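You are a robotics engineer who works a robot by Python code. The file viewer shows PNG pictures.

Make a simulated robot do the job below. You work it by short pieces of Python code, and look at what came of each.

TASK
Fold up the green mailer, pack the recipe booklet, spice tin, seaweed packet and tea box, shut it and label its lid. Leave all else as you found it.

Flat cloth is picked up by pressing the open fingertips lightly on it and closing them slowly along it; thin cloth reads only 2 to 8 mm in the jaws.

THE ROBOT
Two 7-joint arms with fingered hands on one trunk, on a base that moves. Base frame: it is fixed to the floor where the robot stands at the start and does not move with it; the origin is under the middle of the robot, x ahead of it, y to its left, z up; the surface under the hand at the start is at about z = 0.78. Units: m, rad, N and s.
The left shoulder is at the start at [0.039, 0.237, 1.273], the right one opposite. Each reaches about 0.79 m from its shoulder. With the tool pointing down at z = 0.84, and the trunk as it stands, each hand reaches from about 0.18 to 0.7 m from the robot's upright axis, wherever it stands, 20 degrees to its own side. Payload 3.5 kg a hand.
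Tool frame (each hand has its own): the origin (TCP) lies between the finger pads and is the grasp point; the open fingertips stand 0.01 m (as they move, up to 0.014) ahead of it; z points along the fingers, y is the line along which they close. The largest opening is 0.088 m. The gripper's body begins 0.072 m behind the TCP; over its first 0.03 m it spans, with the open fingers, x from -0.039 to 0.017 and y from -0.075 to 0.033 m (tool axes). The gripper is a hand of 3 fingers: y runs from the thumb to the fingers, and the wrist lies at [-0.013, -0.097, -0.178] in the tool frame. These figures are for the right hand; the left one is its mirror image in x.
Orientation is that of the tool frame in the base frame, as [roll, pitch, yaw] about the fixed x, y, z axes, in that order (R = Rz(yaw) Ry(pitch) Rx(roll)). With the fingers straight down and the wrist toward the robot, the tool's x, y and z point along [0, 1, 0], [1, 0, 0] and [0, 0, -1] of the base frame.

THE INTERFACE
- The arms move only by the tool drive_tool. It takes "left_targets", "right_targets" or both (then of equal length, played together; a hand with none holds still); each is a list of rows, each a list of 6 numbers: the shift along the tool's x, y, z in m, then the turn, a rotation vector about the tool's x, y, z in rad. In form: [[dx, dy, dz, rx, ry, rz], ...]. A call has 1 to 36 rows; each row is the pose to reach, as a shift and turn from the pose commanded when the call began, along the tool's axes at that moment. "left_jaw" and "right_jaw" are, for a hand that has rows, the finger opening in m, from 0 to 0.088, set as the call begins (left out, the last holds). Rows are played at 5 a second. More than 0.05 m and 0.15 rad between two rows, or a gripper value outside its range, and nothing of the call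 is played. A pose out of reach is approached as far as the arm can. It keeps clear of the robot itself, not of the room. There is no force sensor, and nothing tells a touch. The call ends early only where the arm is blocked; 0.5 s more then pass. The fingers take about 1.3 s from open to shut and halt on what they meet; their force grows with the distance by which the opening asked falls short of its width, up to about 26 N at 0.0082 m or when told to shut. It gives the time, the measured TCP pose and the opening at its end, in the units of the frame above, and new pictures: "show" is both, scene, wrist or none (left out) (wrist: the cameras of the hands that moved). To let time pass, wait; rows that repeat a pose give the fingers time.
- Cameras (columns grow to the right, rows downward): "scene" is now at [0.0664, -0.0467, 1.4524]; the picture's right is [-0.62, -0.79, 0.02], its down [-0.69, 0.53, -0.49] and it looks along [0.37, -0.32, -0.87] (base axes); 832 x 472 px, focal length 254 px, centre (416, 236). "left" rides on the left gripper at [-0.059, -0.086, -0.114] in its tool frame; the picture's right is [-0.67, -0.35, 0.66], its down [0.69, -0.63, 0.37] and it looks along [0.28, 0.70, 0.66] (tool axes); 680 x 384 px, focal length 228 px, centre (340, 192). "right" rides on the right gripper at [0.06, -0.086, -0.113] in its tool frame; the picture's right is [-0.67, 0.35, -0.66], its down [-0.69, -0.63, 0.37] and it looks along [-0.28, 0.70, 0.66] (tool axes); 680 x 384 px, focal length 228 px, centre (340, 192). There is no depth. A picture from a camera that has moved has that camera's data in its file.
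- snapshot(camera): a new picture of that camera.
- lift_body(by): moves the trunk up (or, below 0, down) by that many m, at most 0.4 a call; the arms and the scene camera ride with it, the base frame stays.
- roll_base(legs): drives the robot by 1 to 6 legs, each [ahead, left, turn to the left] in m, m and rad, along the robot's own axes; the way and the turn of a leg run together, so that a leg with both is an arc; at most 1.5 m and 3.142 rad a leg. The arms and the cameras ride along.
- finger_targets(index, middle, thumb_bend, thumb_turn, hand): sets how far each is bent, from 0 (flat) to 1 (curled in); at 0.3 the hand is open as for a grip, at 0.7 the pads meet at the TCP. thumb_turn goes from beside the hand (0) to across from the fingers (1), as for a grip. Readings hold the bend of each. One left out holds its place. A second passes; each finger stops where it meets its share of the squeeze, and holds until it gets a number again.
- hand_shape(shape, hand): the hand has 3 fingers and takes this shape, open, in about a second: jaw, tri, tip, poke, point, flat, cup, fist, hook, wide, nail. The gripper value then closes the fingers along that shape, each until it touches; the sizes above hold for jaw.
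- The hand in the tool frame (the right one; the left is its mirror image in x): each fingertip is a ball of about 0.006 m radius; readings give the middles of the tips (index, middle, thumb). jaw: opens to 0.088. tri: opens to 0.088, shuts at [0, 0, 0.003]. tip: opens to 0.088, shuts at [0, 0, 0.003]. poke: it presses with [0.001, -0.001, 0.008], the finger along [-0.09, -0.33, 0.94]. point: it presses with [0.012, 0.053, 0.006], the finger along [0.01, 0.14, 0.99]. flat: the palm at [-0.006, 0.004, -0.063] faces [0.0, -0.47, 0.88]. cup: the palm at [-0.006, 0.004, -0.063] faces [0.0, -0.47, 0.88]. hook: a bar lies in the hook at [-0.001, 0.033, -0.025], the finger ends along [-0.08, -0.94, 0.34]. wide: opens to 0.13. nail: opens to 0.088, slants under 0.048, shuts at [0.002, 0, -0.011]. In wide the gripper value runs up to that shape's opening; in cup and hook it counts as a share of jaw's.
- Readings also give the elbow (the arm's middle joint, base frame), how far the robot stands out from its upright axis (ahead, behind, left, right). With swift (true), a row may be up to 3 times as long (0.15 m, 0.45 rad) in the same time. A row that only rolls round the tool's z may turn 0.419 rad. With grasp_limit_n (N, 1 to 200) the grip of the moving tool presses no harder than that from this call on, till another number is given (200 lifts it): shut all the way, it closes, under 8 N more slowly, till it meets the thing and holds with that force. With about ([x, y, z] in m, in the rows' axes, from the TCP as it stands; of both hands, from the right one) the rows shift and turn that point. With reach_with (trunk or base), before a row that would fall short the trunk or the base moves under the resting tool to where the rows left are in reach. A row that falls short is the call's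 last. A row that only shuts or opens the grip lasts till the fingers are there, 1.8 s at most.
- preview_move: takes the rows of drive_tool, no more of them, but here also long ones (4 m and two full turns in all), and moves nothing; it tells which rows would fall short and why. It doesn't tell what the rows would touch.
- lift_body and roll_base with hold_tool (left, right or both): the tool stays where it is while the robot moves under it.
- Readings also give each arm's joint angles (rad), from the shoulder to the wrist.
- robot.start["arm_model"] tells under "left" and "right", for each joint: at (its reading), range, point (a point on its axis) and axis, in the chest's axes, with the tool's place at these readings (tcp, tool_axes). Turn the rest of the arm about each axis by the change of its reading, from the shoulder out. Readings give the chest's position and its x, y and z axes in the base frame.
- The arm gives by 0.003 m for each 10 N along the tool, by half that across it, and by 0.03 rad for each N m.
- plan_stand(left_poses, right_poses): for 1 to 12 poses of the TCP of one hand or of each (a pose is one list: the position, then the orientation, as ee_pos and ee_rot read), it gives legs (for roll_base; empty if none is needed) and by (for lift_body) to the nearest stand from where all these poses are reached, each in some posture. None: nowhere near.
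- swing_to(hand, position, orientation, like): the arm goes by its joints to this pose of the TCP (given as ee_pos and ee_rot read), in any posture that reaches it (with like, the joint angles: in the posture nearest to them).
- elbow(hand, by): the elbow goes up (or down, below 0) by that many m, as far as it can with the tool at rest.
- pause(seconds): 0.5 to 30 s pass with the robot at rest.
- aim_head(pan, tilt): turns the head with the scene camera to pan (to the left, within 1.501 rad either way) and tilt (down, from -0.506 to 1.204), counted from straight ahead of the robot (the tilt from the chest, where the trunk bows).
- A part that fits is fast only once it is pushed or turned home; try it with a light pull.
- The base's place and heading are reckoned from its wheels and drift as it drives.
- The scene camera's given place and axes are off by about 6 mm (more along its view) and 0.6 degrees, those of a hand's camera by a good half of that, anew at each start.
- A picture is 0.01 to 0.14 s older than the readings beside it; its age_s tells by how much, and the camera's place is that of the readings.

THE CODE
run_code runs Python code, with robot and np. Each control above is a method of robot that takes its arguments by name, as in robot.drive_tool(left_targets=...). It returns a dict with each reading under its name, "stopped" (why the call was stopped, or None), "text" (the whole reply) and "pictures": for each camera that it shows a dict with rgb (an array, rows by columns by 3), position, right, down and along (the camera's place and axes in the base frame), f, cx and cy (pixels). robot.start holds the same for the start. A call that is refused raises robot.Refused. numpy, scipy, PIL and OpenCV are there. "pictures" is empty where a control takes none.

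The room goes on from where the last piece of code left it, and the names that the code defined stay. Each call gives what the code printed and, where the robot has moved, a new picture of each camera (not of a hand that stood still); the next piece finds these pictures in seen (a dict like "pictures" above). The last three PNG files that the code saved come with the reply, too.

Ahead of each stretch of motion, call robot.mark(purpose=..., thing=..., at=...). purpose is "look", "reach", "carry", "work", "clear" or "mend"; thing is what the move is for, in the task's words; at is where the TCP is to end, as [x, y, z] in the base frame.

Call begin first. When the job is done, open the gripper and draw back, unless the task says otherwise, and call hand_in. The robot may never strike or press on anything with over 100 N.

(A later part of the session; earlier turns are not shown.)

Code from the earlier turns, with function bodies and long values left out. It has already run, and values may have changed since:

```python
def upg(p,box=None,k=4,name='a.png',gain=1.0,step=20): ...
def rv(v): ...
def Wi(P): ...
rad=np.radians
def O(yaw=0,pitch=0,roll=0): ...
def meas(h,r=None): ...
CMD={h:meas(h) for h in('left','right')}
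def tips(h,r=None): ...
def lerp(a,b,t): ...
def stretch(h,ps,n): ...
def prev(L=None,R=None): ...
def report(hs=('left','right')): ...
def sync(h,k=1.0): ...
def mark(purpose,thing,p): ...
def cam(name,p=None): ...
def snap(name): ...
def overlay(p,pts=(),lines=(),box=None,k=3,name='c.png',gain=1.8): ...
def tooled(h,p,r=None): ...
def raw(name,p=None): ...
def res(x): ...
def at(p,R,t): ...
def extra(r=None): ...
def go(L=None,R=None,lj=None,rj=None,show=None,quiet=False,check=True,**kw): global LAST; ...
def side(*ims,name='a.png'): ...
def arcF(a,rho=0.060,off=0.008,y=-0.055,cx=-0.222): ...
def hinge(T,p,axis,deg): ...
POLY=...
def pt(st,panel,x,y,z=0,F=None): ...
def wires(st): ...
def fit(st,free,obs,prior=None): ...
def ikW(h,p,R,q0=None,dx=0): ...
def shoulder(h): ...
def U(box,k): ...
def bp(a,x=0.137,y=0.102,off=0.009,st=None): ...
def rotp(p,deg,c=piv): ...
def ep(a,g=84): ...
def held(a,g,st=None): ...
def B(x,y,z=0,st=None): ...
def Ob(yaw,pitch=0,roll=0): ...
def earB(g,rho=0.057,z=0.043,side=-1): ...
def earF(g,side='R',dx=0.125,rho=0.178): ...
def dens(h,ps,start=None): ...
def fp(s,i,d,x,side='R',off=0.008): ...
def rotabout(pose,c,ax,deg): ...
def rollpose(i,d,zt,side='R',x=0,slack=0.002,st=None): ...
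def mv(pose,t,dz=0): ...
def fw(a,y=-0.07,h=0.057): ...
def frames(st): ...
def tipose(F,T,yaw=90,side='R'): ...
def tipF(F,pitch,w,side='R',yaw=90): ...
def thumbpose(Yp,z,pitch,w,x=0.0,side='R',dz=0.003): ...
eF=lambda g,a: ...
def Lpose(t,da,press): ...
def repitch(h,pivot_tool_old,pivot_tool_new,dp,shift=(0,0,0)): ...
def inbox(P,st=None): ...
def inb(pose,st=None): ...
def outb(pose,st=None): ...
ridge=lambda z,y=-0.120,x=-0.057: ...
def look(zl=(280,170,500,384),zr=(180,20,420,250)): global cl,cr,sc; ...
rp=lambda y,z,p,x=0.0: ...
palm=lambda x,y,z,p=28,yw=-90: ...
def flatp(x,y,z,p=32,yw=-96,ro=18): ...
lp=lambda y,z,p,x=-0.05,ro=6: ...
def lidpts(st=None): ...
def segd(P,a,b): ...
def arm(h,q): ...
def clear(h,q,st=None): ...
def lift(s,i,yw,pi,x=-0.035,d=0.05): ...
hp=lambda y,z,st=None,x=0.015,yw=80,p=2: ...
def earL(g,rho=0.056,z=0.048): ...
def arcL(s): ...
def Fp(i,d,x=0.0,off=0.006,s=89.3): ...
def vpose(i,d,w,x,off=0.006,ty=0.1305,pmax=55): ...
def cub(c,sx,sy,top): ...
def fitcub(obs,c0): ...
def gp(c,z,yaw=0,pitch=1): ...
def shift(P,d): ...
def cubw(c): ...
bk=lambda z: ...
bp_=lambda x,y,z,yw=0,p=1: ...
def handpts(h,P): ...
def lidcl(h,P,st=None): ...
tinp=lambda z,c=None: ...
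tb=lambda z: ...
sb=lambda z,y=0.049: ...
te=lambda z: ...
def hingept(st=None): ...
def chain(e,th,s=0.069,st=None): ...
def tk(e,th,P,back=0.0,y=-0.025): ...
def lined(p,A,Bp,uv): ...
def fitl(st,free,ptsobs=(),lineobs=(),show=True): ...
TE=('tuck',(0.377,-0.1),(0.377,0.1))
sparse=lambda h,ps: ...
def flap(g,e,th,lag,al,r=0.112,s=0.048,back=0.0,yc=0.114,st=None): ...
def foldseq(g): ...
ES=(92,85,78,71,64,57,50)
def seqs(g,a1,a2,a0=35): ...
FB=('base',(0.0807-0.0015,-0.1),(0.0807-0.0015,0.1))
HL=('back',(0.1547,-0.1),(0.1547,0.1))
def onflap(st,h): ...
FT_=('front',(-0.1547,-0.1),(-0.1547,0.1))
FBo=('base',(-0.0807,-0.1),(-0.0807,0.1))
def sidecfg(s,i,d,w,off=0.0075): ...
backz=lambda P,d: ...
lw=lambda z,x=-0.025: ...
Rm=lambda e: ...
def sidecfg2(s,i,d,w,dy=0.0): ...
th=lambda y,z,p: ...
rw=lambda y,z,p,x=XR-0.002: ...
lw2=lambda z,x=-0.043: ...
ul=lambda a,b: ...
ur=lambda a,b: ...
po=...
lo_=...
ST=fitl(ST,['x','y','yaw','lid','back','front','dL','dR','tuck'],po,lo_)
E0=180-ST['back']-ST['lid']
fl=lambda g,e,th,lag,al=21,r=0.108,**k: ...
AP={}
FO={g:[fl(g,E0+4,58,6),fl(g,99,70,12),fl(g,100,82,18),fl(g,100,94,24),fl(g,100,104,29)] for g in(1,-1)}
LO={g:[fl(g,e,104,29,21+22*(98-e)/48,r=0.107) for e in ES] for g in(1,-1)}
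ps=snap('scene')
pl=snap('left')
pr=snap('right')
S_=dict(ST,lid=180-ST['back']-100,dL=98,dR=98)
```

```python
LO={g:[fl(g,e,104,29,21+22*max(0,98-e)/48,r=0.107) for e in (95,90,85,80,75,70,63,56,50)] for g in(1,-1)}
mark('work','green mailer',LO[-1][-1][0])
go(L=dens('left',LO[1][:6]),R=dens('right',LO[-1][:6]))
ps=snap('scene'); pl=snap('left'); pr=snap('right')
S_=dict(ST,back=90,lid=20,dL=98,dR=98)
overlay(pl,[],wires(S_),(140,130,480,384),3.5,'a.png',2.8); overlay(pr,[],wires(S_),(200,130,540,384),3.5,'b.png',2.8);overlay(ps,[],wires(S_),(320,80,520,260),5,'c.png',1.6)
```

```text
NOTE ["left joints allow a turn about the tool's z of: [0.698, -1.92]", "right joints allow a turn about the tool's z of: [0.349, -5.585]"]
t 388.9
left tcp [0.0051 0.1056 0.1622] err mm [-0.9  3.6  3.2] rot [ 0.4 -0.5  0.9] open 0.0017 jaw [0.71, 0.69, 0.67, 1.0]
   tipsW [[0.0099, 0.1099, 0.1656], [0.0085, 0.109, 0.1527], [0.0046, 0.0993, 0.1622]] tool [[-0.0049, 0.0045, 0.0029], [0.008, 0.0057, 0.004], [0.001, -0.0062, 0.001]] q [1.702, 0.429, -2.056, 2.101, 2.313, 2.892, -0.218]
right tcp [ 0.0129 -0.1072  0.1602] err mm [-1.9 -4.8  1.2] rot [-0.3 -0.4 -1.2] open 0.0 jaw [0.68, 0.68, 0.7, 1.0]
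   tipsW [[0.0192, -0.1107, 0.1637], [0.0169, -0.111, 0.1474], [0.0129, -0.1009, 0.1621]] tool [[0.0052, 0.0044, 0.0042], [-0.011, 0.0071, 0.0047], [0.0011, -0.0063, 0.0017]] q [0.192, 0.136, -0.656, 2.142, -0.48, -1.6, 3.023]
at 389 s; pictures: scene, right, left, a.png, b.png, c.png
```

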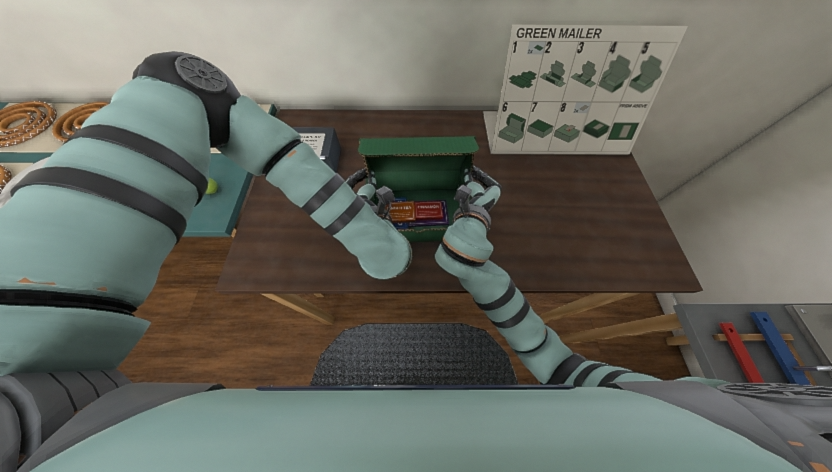

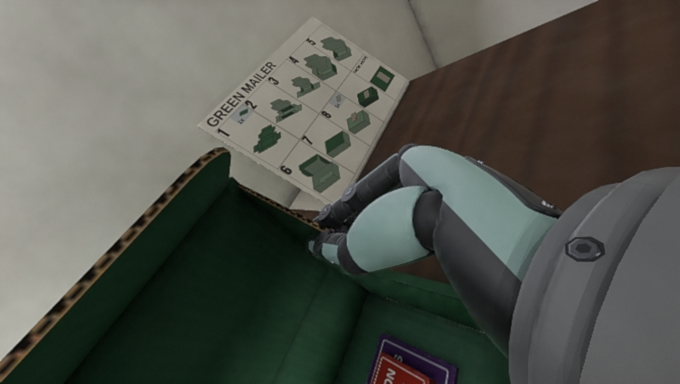

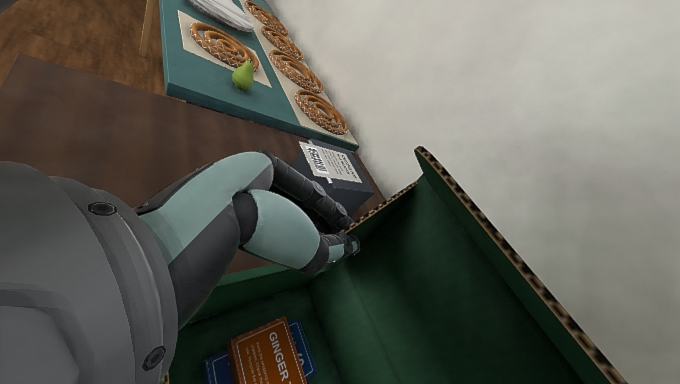

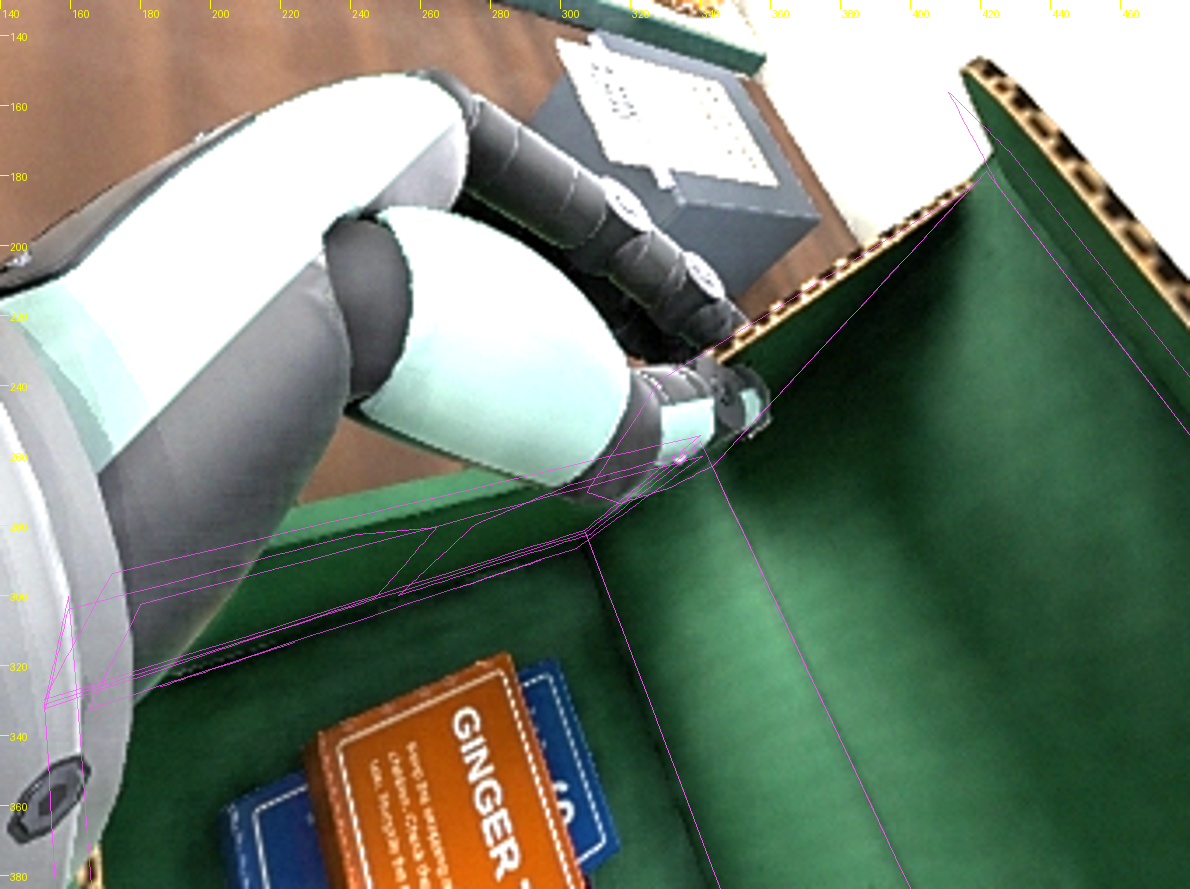

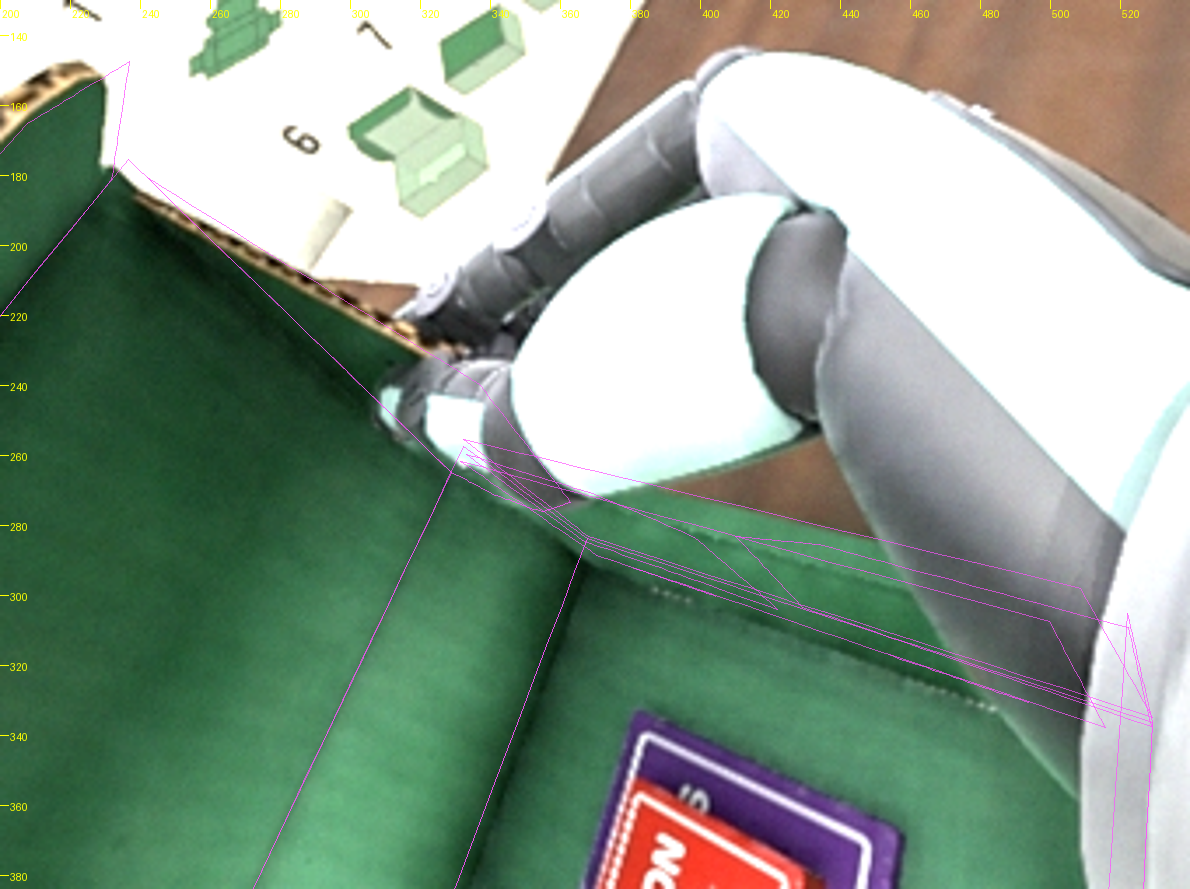

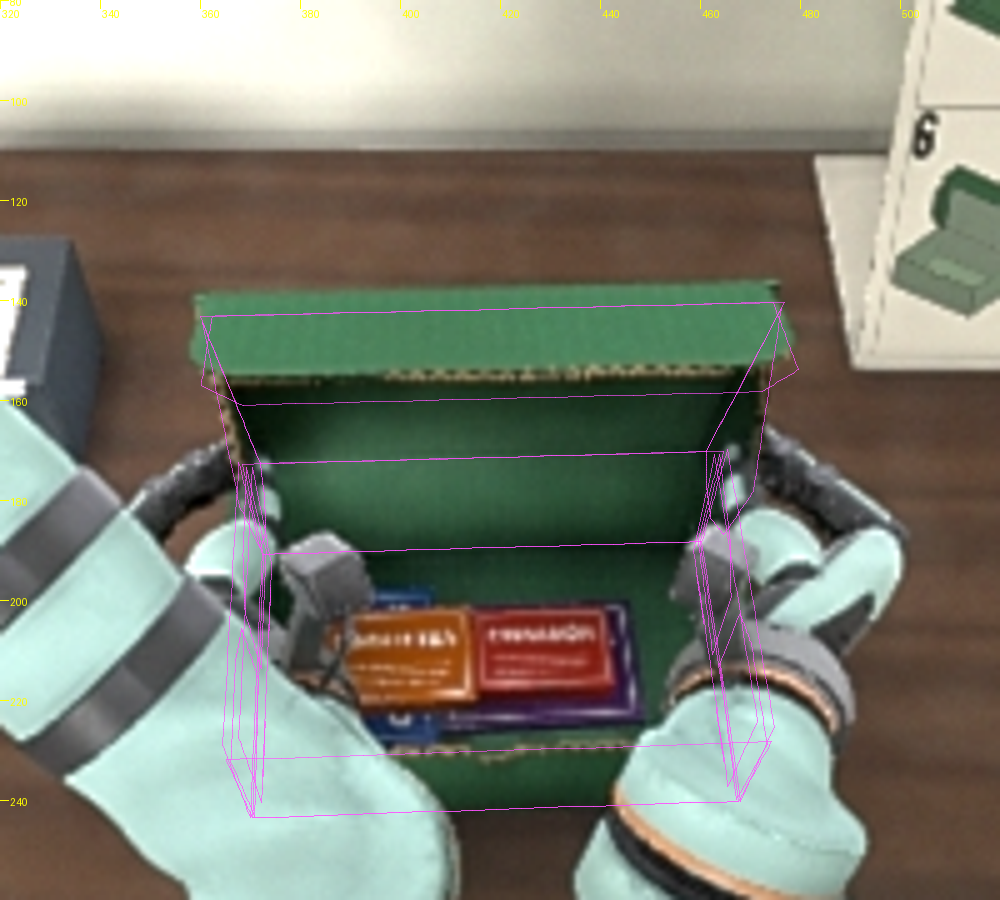

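```python
ST.update(y=ST['y']+0.002,back=89.5)
LO2={g:[fl(g,e,103,28,21+22*max(0,98-e)/48,r=0.1075) for e in (65,60,55,50,47)] for g in(1,-1)}
Lq=dens('left',LO2[1]); Rq=dens('right',LO2[-1]); t=prev(L=Lq,R=Rq); print(t[:300])
S_=dict(ST,lid=180-89.5-47,dL=97,dR=97); print(lidcl('left',Lq[-1],S_),lidcl('right',Rq[-1],S_)); print([np.round(inbox(p),3).tolist() for p,r in handpts('right',Rq[-1])])
```

```text
right hand would fall short: row 5 (row 5: the arm would meet the robot's body; short by 0.008 m and 0.035 rad; another posture of the arm reaches the last pose; with reach_with the robot looks for a place from which the rows are in reach)
left fingertips at the last pose, as now bent (base frame): 
[0.048 0.085 0.101 0.06  0.038 0.027 0.034 0.032] [0.048 0.085 0.101 0.06  0.038 0.027 0.034 0.032]
[[-0.163, -0.068, 0.188], [-0.19, -0.069, 0.163], [-0.229, -0.066, 0.115], [-0.167, -0.085, 0.114], [-0.116, -0.11, 0.114], [-0.08, -0.141, 0.115], [-0.099, -0.085, 0.124], [-0.04, -0.148, 0.114]]
at 389 s; pictures: scene
```

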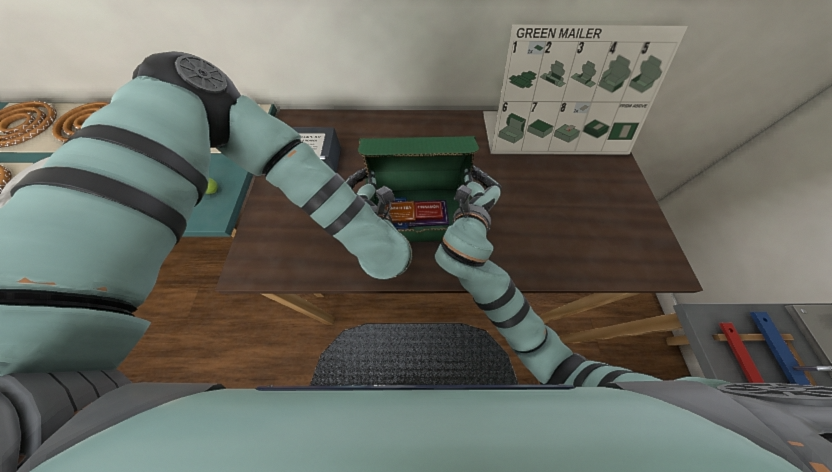

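```python
LO2={g:[fl(g,e,th_,lg,21+22*max(0,98-e)/48+da,r=0.1075) for e,th_,lg,da in ((65,103,28,0),(60,103,28,1),(55,102,28,2),(51,101,28,3))] for g in(1,-1)}
Lq=dens('left',LO2[1]); Rq=dens('right',LO2[-1]); t=prev(L=Lq,R=Rq); print(t[:200])
go(L=Lq,R=Rq)
ps=snap('scene'); pl=snap('left'); pr=snap('right')
S_=dict(ST,back=90,lid=39,dL=95,dR=95)
overlay(pl,[],wires(S_),(140,100,480,384),3.5,'a.png',3); overlay(pr,[],wires(S_),(200,100,540,384),3.5,'b.png',3);overlay(ps,[],wires(S_),(320,100,520,280),5,'c.png',1.6)
```

```text
every row is in reach
left fingertips at the last pose, as now bent (base frame): [[0.364, -0.222, 0.915], [0.365, -0.222, 0.903], [0.358, -0.232, 0.912]]
right fingertips at the last pose, as now ben
NOTE ["left joints allow a turn about the tool's z of: [0.349, -1.571]", "right joints allow a turn about the tool's z of: [0.349, -0.524]"]
t 390.2
left tcp [-0.0221  0.1066  0.1292] err mm [-0.9  1.2  1.2] rot [ 0.3 -0.6  1. ] open 0.0018 jaw [0.71, 0.69, 0.67, 1.0]
   tipsW [[-0.0193, 0.1093, 0.1322], [-0.0174, 0.1098, 0.1202], [-0.0237, 0.0985, 0.1283]] tool [[-0.0036, 0.0029, 0.0018], [0.008, 0.0057, 0.004], [0.0021, -0.008, 0.0009]] q [1.78, 0.159, -2.349, 2.049, 2.45, 2.902, 0.188]
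right tcp [-0.0137 -0.1087  0.1301] err mm [-1.4 -4.6  2.1] rot [-0.1 -0.7 -1.2] open 0.0 jaw [0.67, 0.68, 0.7, 1.0]
   tipsW [[-0.0078, -0.112, 0.1344], [-0.0085, -0.1132, 0.1205], [-0.0142, -0.1025, 0.1321]] tool [[0.0052, 0.0044, 0.0042], [-0.0084, 0.0074, 0.0036], [0.0011, -0.0063, 0.0017]] q [-0.061, 0.063, -0.611, 2.091, -0.901, -1.121, 3.03]
at 390 s; pictures: scene, right, left, a.png, b.png, c.png
```

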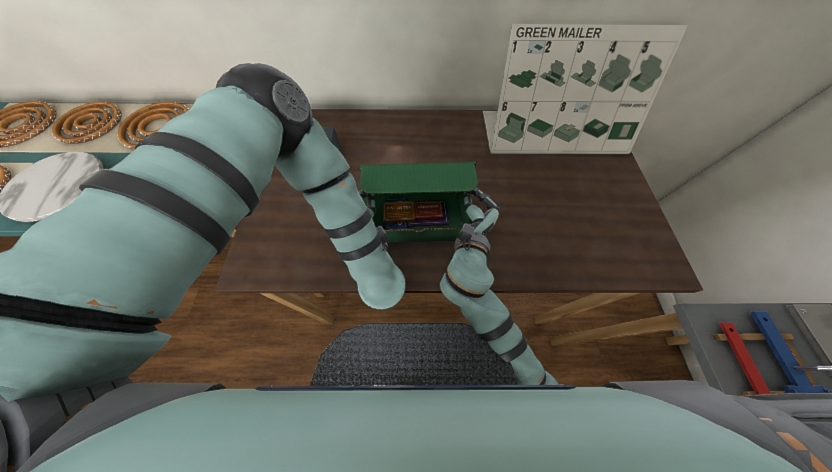

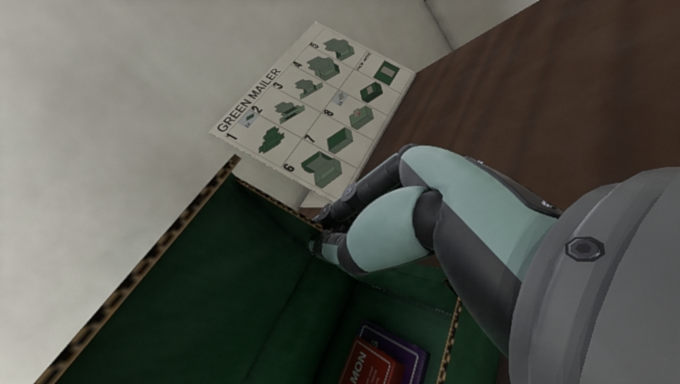

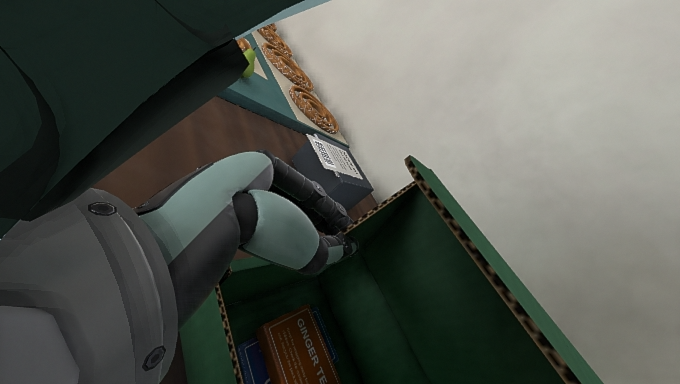

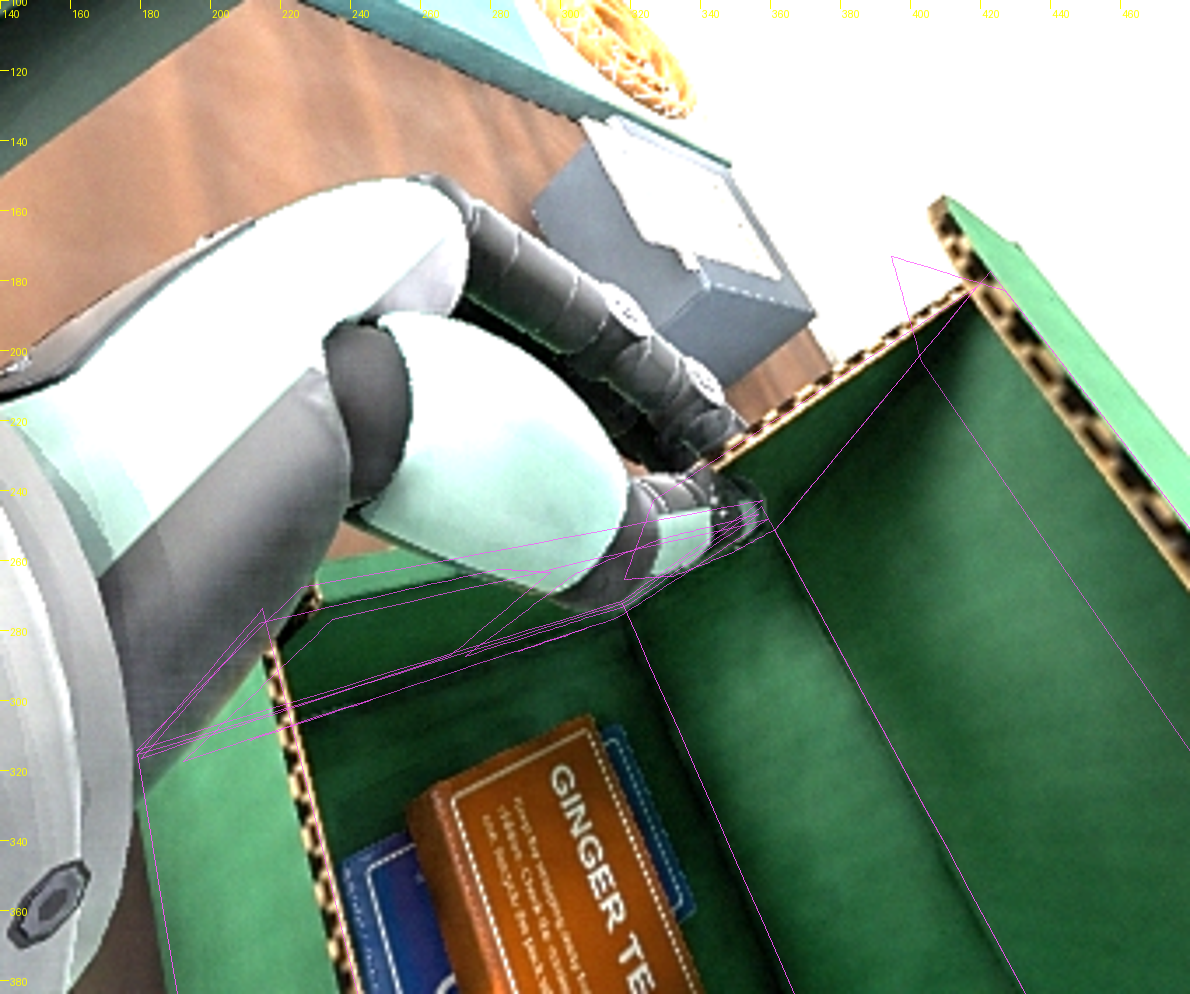

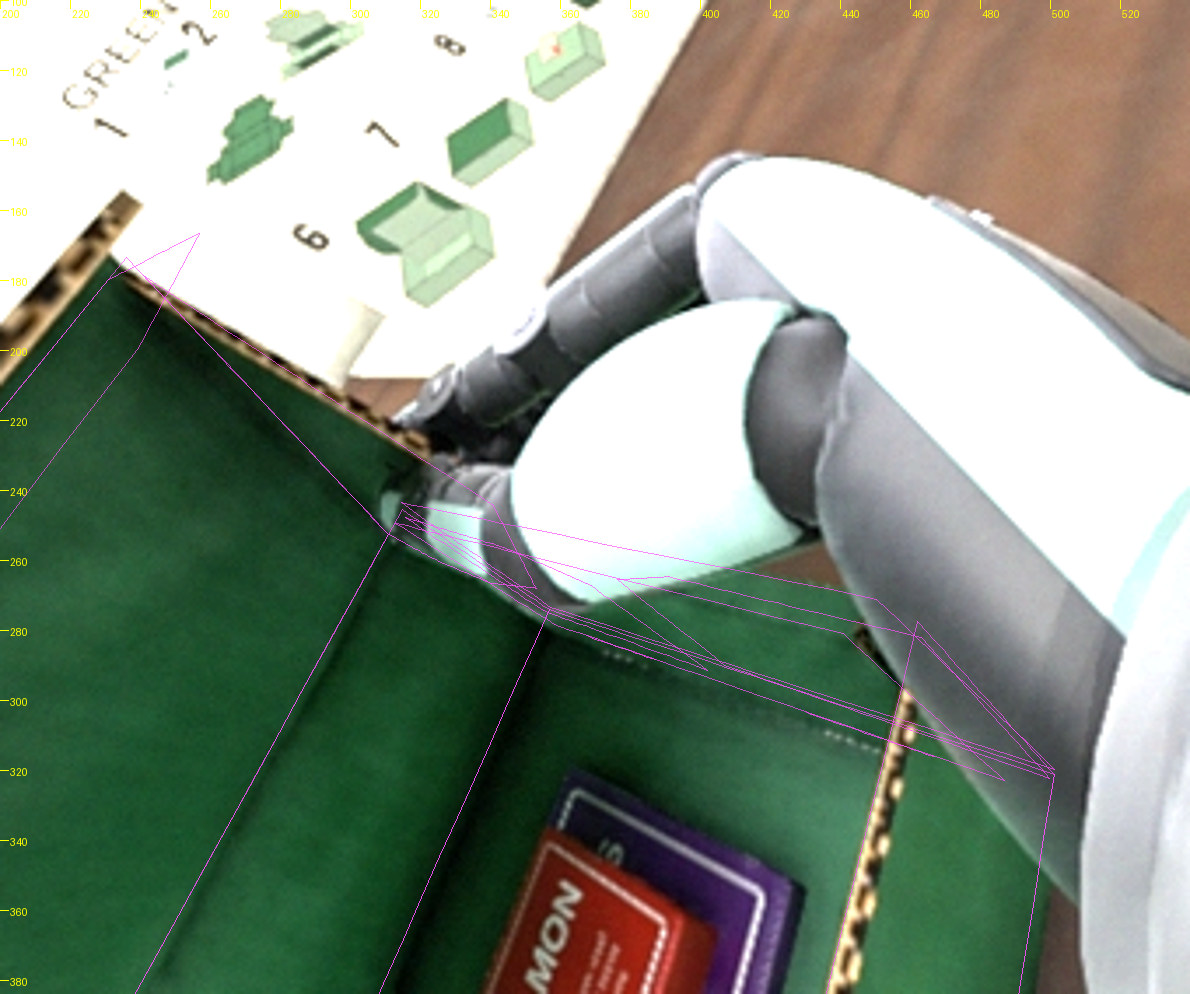

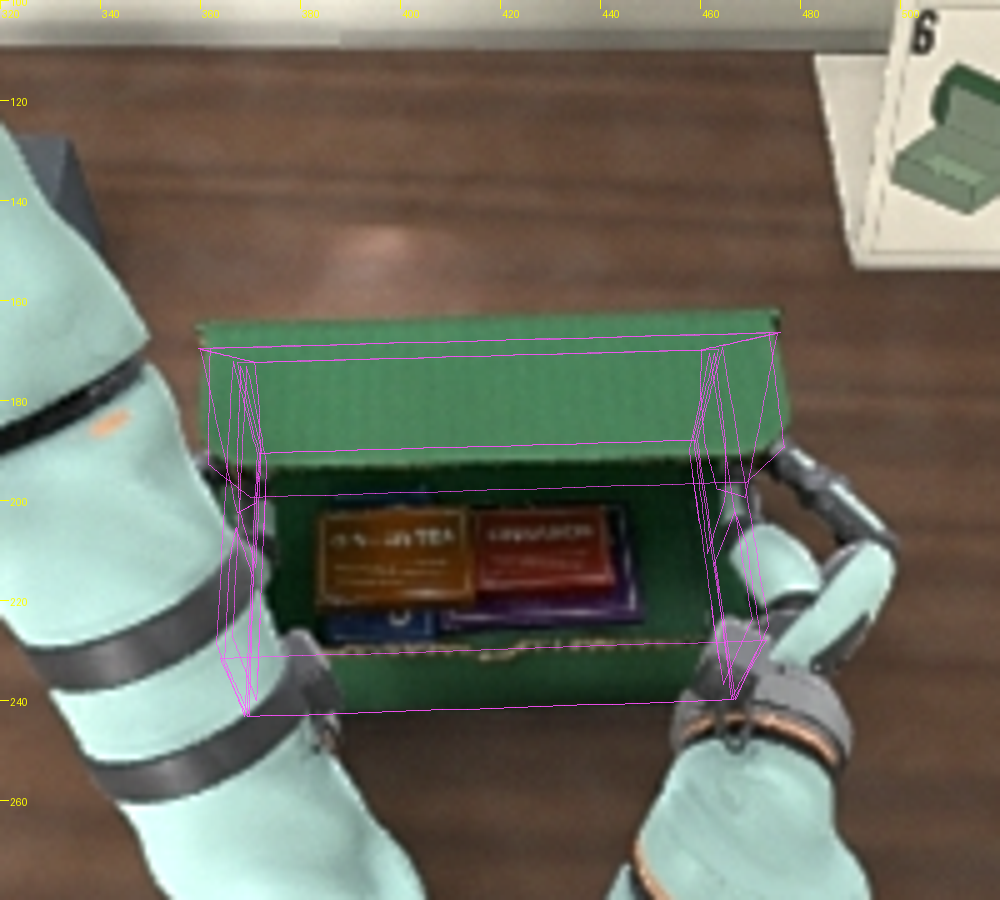

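```python
ul=lambda a,b:(140+a/3.5,100+b/3.5); ur=lambda a,b:(200+a/3.5,100+b/3.5); us=lambda a,b:(320+a/5,100+b/5)
po=[(ps,us(198,326),'lid',0.308,0.1135),(ps,us(779,312),'lid',0.308,-0.1135),(pl,ul(268,645),'front',-0.1547,0.1215),(pr,ur(110,255),'lid',0.306,-0.1135)]
lo_=[(ps,us(350,653),*FT_),(ps,us(640,645),*FT_),(ps,us(400,710),*FBo),(ps,us(640,702),*FBo),(ps,us(300,464),*TE),(ps,us(700,457),*TE),(pl,ul(1190,580),*TE),(pr,ur(5,375),*TE),(pl,ul(350,985),*FT_),(pr,ur(835,985),*FT_),(pr,ur(905,700),*FT_),
 (pl,ul(625,620),*FB),(pl,ul(785,985),*FB),(pr,ur(545,650),*FB),(pr,ur(390,985),*FB),(pr,ur(385,560),*HL),(pr,ur(150,985),*HL),(pl,ul(775,560),*HL),(pl,ul(1005,985),*HL)]
ST=fitl(S_,['x','y','yaw','lid','back','front','tuck'],po,lo_); ST.update(dL=90,dR=90)
E0=180-ST['back']-ST['lid']; print('e',E0,[onflap(dict(ST,dL=96,dR=96),h) for h in('left','right')])
def lidtop(e,r,y,off=0.0075):
    h=hingept(); return np.array([h[0]-r*np.cos(rad(e))+off*np.sin(rad(e)),y,h[1]+r*np.sin(rad(e))+off*np.cos(rad(e))])
RA=O(-88,10,-20); TIPC=np.array([0,0,0.003])
Ap=lambda e,r=0.075,y=0.045,off=0.0095:outb(at(lidtop(e,r,y,off),RA,TIPC))
relax=lambda g,h,d=0.0075:shift(CMD[h],Ob(0,0)@[0,0,0]+rv([0,0,rad(ST['yaw'])])@[0,g*d,0])
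L0=relax(1,'left'); R0=relax(-1,'right')
def yawabout(P,deg,d): return (P[0]+rv([0,0,rad(ST['yaw'])])@np.array(d),rv([0,0,rad(deg)])@P[1])
L1=yawabout(L0,-18,[-0.028,0.012,0.002]); L2=yawabout(L0,-35,[-0.03,0.06,0.02])
Lt=dens('left',[L1,L2,shift(lerp(L2,Ap(E0,off=0.04),0.5),[0,0.055,0.045]),shift(Ap(E0,off=0.04),[0,0.03,0.01]),Ap(E0,off=0.018)],start=L0)
print(len(Lt),prev(L=[L0]+Lt,R=[R0]*(len(Lt)+1))[:300])
for P in Lt: print(inbox(P[0]).round(3),lidcl('left',P))
```

```text
{'x': 0.0078, 'y': -0.0008, 'yaw': 2.6796, 'lid': 34.64, 'back': 90.9099, 'front': 85.4462, 'tuck': 54.6433} res [ 0.5  0.7  2.4 -0.1 -2.6 -5.5  0.4 -6.2  0.7  0.1  0.8  0.6  2.1  0.8  1.3 -1.4  0.7 -0.7 -1.1  0.4  0.2 -2.3 -0.1 -1.8 -1.2 -2.7 -2.9]
e 54.4501069785724 [array([0.1035, 0.0535, 0.0009]), array([0.1056, 0.0522, 0.0014])]
25 left hand would fall short: row 4, 5, 6 (row 4: joint 3, 6 at its end (1 is at the shoulder); short by 0.007 m and 0.052 rad; another posture of the arm reaches the last pose; with reach_with the robot looks for a place from which the rows are in reach)
left fingertips at the last pose, as now bent 
[-0.033  0.119  0.129] [0.062 0.1   0.118 0.075 0.05  0.041 0.041 0.041]
[-0.043  0.123  0.129] [0.074 0.112 0.129 0.085 0.061 0.05  0.051 0.045]
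[-0.052  0.127  0.13 ] [0.086 0.125 0.141 0.096 0.072 0.059 0.061 0.048]
[-0.053  0.143  0.136] [0.098 0.135 0.149 0.105 0.084 0.074 0.068 0.063]
[-0.053  0.159  0.142] [0.113 0.15  0.162 0.118 0.098 0.09  0.08  0.077]
[-0.054  0.175  0.148] [0.132 0.167 0.178 0.134 0.114 0.106 0.095 0.092]
[-0.047  0.174  0.154] [0.133 0.168 0.178 0.135 0.113 0.106 0.095 0.09 ]
[-0.04   0.173  0.159] [0.134 0.169 0.18  0.136 0.113 0.105 0.095 0.086]
[-0.033  0.172  0.165] [0.135 0.171 0.181 0.137 0.114 0.102 0.097 0.082]
[-0.025  0.171  0.171] [0.137 0.173 0.184 0.14  0.114 0.101 0.099 0.076]
[-0.018  0.17   0.177] [0.14  0.176 0.187 0.143 0.114 0.097 0.101 0.073]
[-0.011  0.168  0.182] [0.144 0.18  0.191 0.147 0.113 0.094 0.102 0.07 ]
[-0.004  0.167  0.188] [0.148 0.185 0.197 0.149 0.112 0.093 0.102 0.07 ]
[0.003 0.166 0.194] [0.153 0.191 0.201 0.148 0.111 0.093 0.102 0.071]
[0.01  0.165 0.2  ] [0.159 0.195 0.201 0.149 0.112 0.094 0.102 0.074]
[0.017 0.155 0.196] [0.153 0.186 0.192 0.14  0.103 0.086 0.094 0.067]
[0.024 0.145 0.193] [0.143 0.176 0.184 0.132 0.096 0.08  0.086 0.063]
[0.03  0.135 0.19 ] [0.134 0.167 0.176 0.125 0.09  0.076 0.08  0.061]
[0.037 0.125 0.187] [0.125 0.159 0.169 0.119 0.086 0.073 0.074 0.062]
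[0.044 0.115 0.184] [0.117 0.152 0.164 0.115 0.082 0.073 0.07  0.064]
[0.051 0.105 0.181] [0.11  0.147 0.16  0.112 0.081 0.075 0.068 0.064]
[0.057 0.095 0.177] [0.104 0.143 0.158 0.112 0.083 0.078 0.069 0.063]
[0.064 0.085 0.174] [0.101 0.14  0.158 0.113 0.086 0.08  0.071 0.063]
[0.071 0.075 0.171] [0.098 0.14  0.159 0.116 0.091 0.081 0.076 0.061]
[0.052 0.046 0.148] [0.057 0.099 0.12  0.081 0.063 0.052 0.047 0.033]
at 390 s; pictures: scene
```

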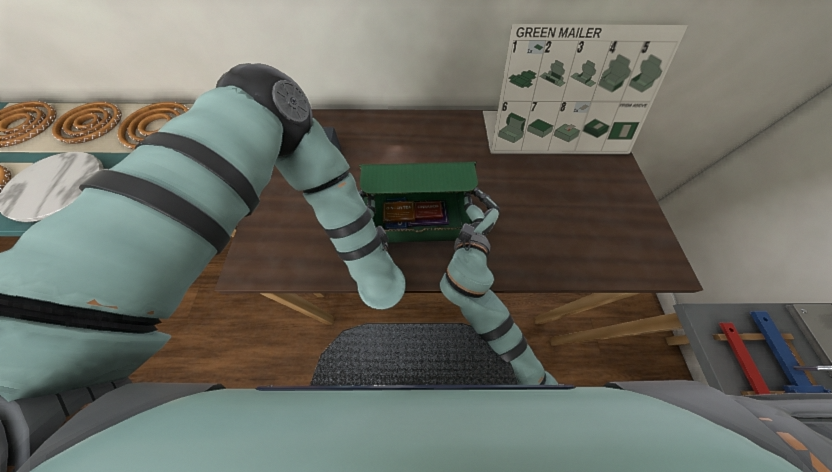

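```python
mark('clear','green mailer',CMD['left'][0]+[-0.07,0,0])
L0=relax(1,'left',0.005); R0=relax(-1,'right',0.008)
go(L=[L0,L0],R=[R0,R0],lj=0.035)
LAST=robot.roll_base(legs=[[-0.07,0,0]],hold_tool='right')
print(LAST['stopped'],LAST['robot x, y, heading'],extra()); report(); sync('left'); sync('right')
ps=snap('scene'); pl=snap('left'); pr=snap('right')
overlay(pl,[],wires(ST),(140,60,520,384),3,'a.png',2.6); overlay(pr,[],wires(ST),(160,60,540,384),3,'b.png',2.6);overlay(ps,[],wires(ST),(320,90,520,270),5,'c.png',1.6)
```

```text
NOTE ["left joints allow a turn about the tool's z of: [0.349, -1.571]", "right joints allow a turn about the tool's z of: [0.524, -0.524]"]
t 391.1
left tcp [-0.0221  0.1109  0.13  ] err mm [-0.6  0.5  2. ] rot [-0.1  0.1  0.1] open 0.0086 jaw [0.7, 0.66, 0.65, 1.0]
   tipsW [[-0.0177, 0.1175, 0.1321], [-0.0167, 0.1179, 0.1192], [-0.024, 0.0994, 0.1299]] tool [[-0.0034, 0.0071, 0.0022], [0.0091, 0.0099, 0.0036], [0.0019, -0.0114, 0.0017]] q [1.775, 0.178, -2.351, 2.066, 2.436, 2.887, 0.197]
right tcp [-0.0141 -0.1143  0.1304] err mm [-2.1 -2.2  2.4] rot [-0.1 -0.6 -0.8] open 0.0 jaw [0.7, 0.68, 0.7, 1.0]
   tipsW [[-0.0093, -0.1161, 0.136], [-0.0091, -0.1179, 0.1204], [-0.014, -0.1071, 0.132]] tool [[0.0062, 0.0025, 0.0035], [-0.0089, 0.0066, 0.0037], [0.0006, -0.0069, 0.0027]] q [-0.066, 0.08, -0.597, 2.108, -0.878, -1.107, 3.014]
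None [-0.1606, -0.2679, -0.109] []
left tcp [-0.0918  0.1127  0.1275] err mm [-70.3   2.3  -0.5] rot [-0.2  0.2  0.1] open 0.0343 jaw [0.54, 0.54, 0.55, 1.0]
   tipsW [[-0.0805, 0.1352, 0.1283], [-0.0823, 0.1335, 0.114], [-0.0952, 0.0894, 0.1311]] tool [[-0.0052, 0.0243, 0.0039], [0.0093, 0.0246, 0.0035], [0.0001, -0.0235, 0.0036]] q [1.773, 0.18, -2.351, 2.066, 2.435, 2.883, 0.199]
right tcp [-0.0122 -0.1135  0.129 ] err mm [-0.2 -1.4  1. ] rot [ 0.1 -0.3 -0.2] open 0.0 jaw [0.71, 0.7, 0.7, 1.0]
   tipsW [[-0.0074, -0.1147, 0.1334], [-0.0077, -0.1152, 0.1198], [-0.0116, -0.1065, 0.1302]] tool [[0.005, 0.0021, 0.0037], [-0.0084, 0.0047, 0.0039], [0.0003, -0.0064, 0.0031]] q [0.136, 0.052, -0.483, 1.927, -0.768, -1.075, 2.983]
at 393 s; pictures: scene, right, left, a.png, b.png, c.png
```

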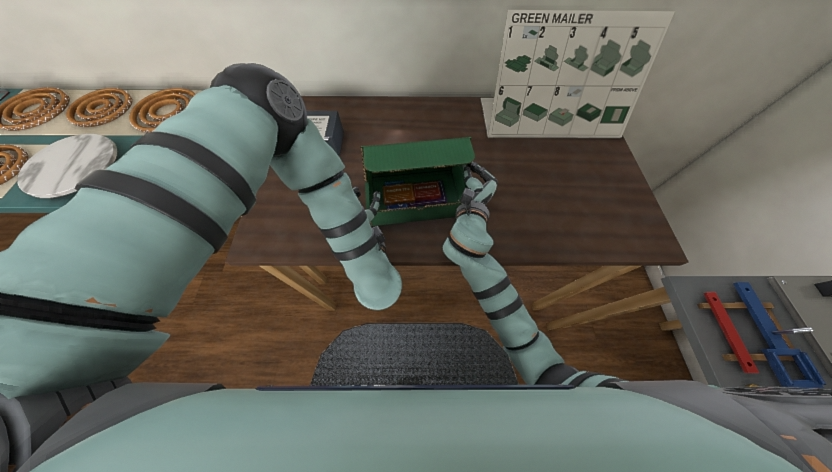

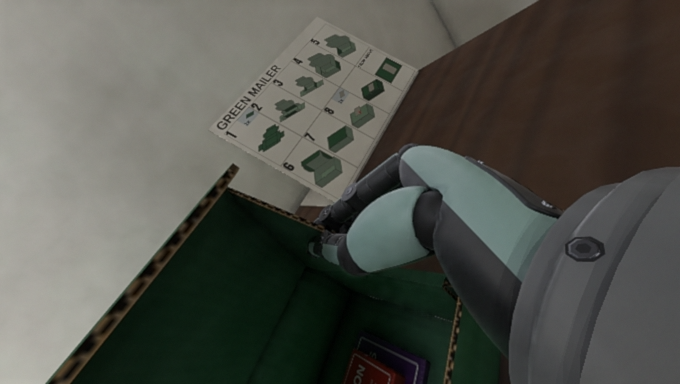

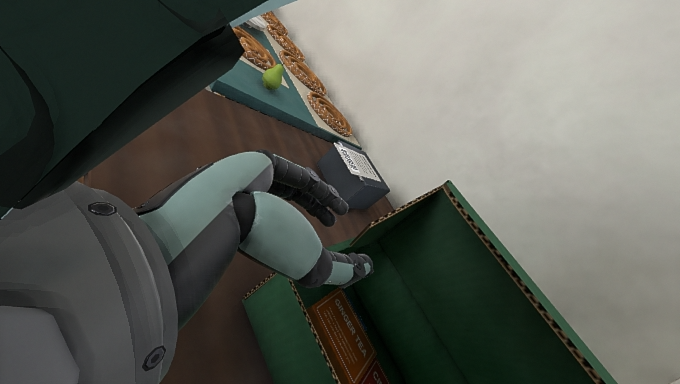

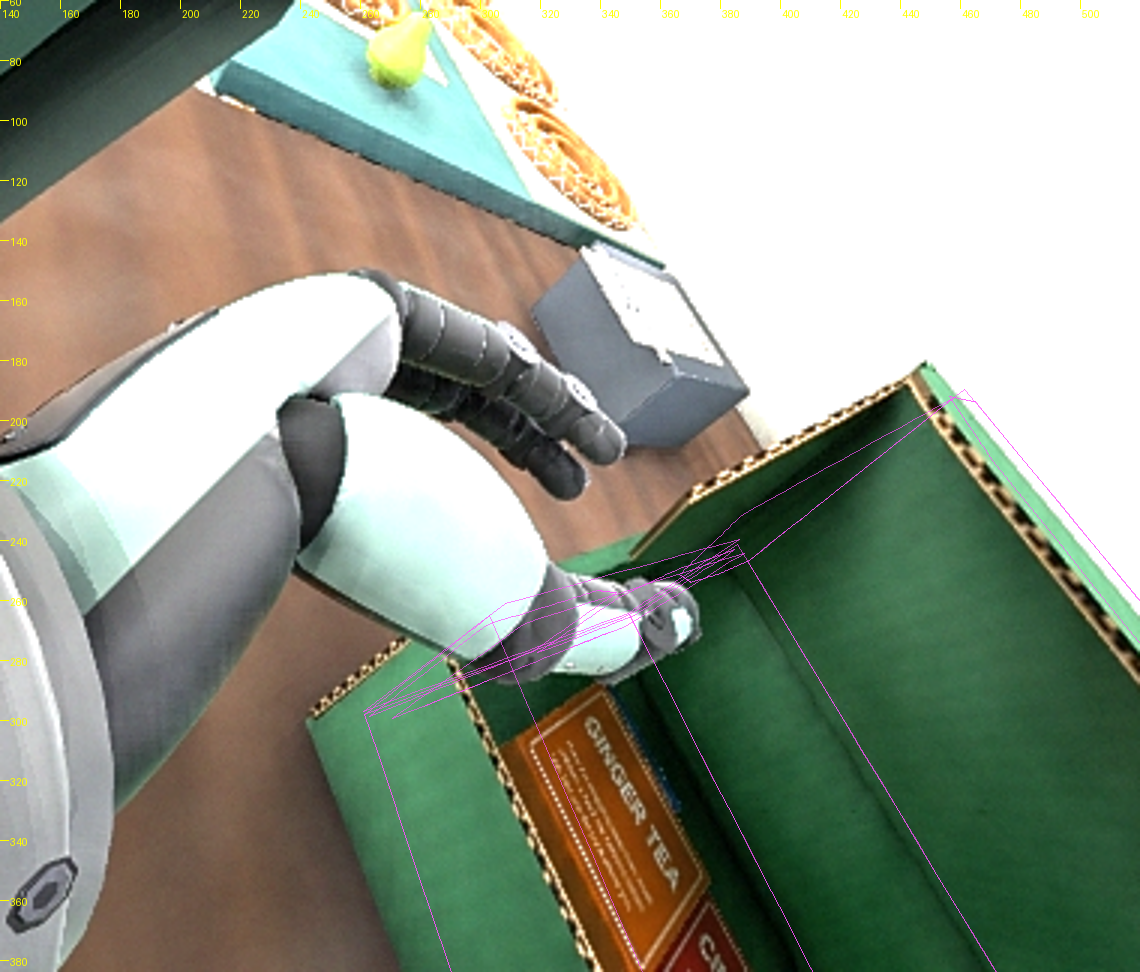

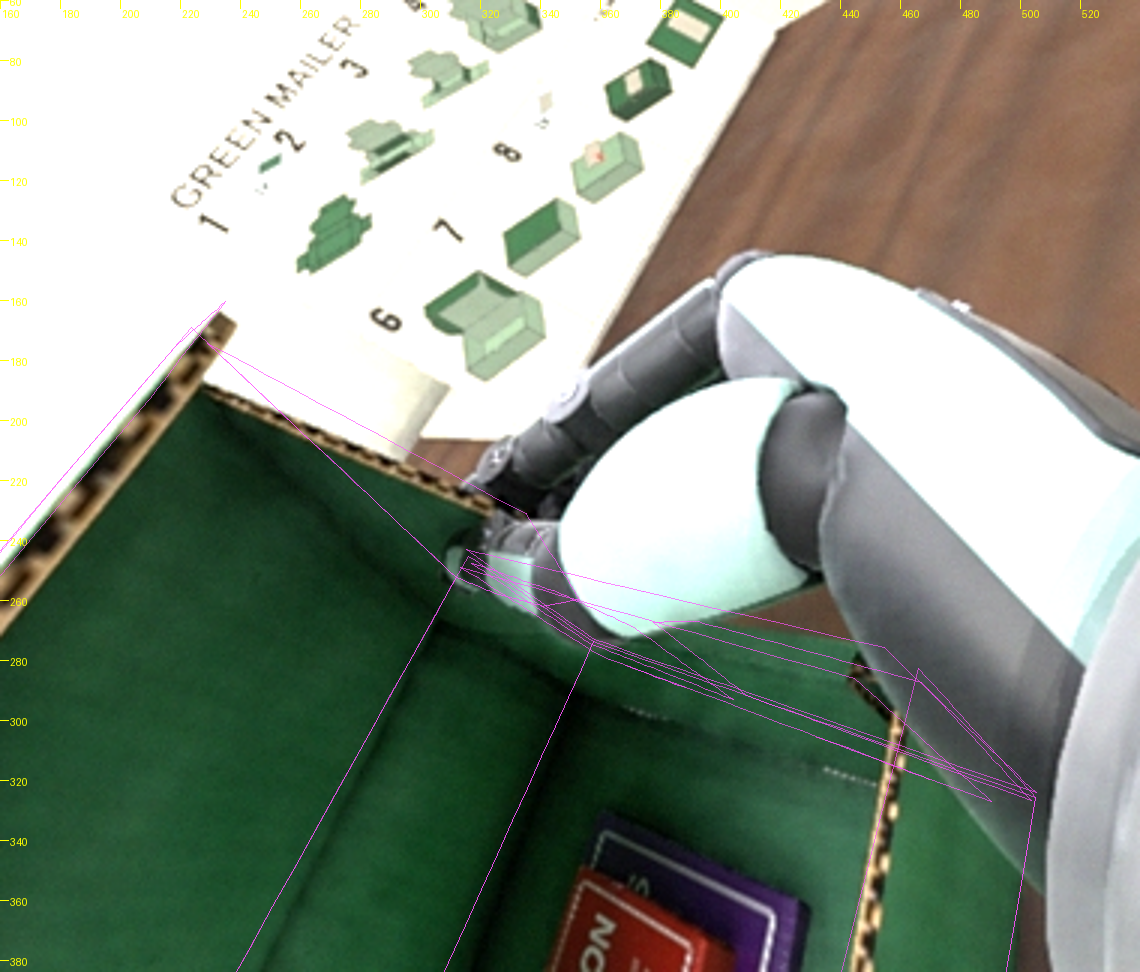

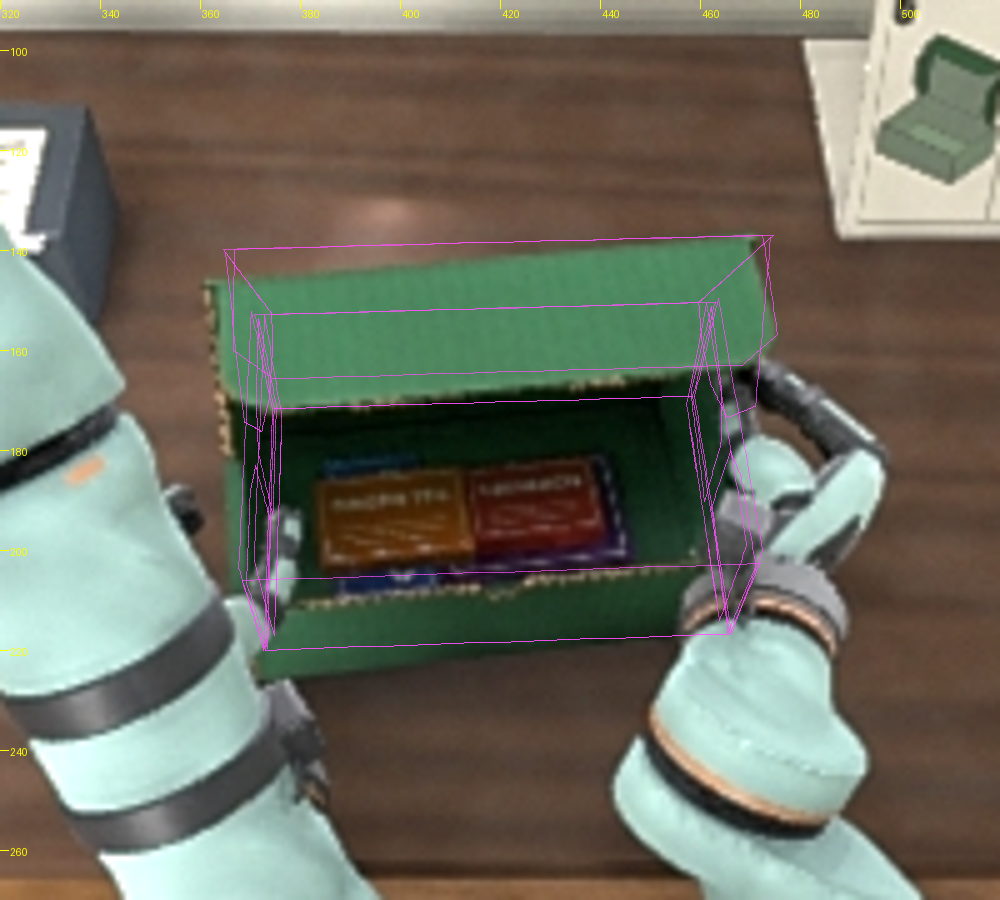

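```python
ul=lambda a,b:(140+a/3,60+b/3); ur=lambda a,b:(160+a/3,60+b/3); us=lambda a,b:(320+a/5,90+b/5)
po=[(ps,us(208,283),'lid',0.308,0.1135),(ps,us(756,236),'lid',0.308,-0.1135),(pl,ul(922,366),'lid',0.308,0.1135),(pl,ul(692,497),'dL',0.278,0.178),(pl,ul(310,718),'base',-0.0807,0.1215),(ps,us(262,682),'base',-0.0807,0.1215),(pr,ur(205,388),'lid',0.302,-0.1135)]
lo_=[(ps,us(330,603),*FT_),(ps,us(680,570),*FT_),(ps,us(400,668),*FBo),(ps,us(660,645),*FBo),(ps,us(300,404),*TE),(ps,us(700,372),*TE),(pl,ul(1135,665),*TE),(pr,ur(5,615),*TE),(pl,ul(592,965),*FT_),(pl,ul(460,675),*FT_),(pr,ur(852,965),*FT_),(pr,ur(895,720),*FT_),
 (pr,ur(570,700),*FB),(pr,ur(450,960),*FB),(pr,ur(430,635),*HL),(pr,ur(262,965),*HL),(pl,ul(740,575),*HL),(pl,ul(955,965),*HL),(pl,ul(650,700),*FB),(pl,ul(785,965),*FB),(pl,ul(400,965),*FBo),(ps,us(330,432),*FB),(ps,us(650,405),*FB)]
S_=fitl(ST,['x','y','z','yaw','tilt','roll','lid','back','front','tuck','dL'],po,lo_)
S0=fitl(ST,['x','y','yaw','lid','back','front','tuck','dL'],po,lo_)
print([pt(S_,'base',a,b).round(4).tolist() for a,b in POLY['base']]); print(180-S0['back']-S0['lid'],onflap(S0,'right'))
upg(pl,(310,200,400,290),10,'a.png',3,10)
```

```text
{'x': 0.004, 'y': 0.0094, 'z': -0.0078, 'yaw': 6.4326, 'tilt': -3.0154, 'roll': 0.3207, 'lid': 31.5512, 'back': 91.0097, 'front': 90.8501, 'tuck': 52.8557, 'dL': 87.5246} res [-1.6 -0.  -0.5  1.6  0.9 -0.1  0.7 -0.4  0.8  2.1 -0.6 -0.5  0.1  1.3 -0.5  0.  -0.2 -0.3  0.2  0.5 -0.6  0.2  0.2 -0.1 -0.5  0.7  0.7  5.2  2.1  1.5  1.8
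 -5.9 -1.4 -4.  -0.4 -1.5 -1.1]
{'x': -0.0015, 'y': 0.008, 'yaw': 7.1584, 'lid': 34.6132, 'back': 92.1068, 'front': 86.0999, 'tuck': 53.1966, 'dL': 87.6336} res [-1.8  2.   0.   2.1  0.9 -1.7 -1.4  0.8  0.6  2.3 -0.5 -0.3 -2.8 -2.  -0.  -0.4 -0.4 -1.1  3.   2.2  1.3 -1.  -2.4 -1.1  1.1  0.9  0.2  5.8 -0.6 -0.6  0.9
 -8.3 -0.6 -4.2 -1.4 -0.5 -1. ]
[[0.0704, 0.1391, -0.0029], [0.0977, -0.1023, -0.0043], [-0.0624, -0.1204, -0.0128], [-0.0897, 0.1211, -0.0114]]
53.27999630026014 [ 0.1039  0.0482 -0.0043]
at 393 s; pictures: a.png
```

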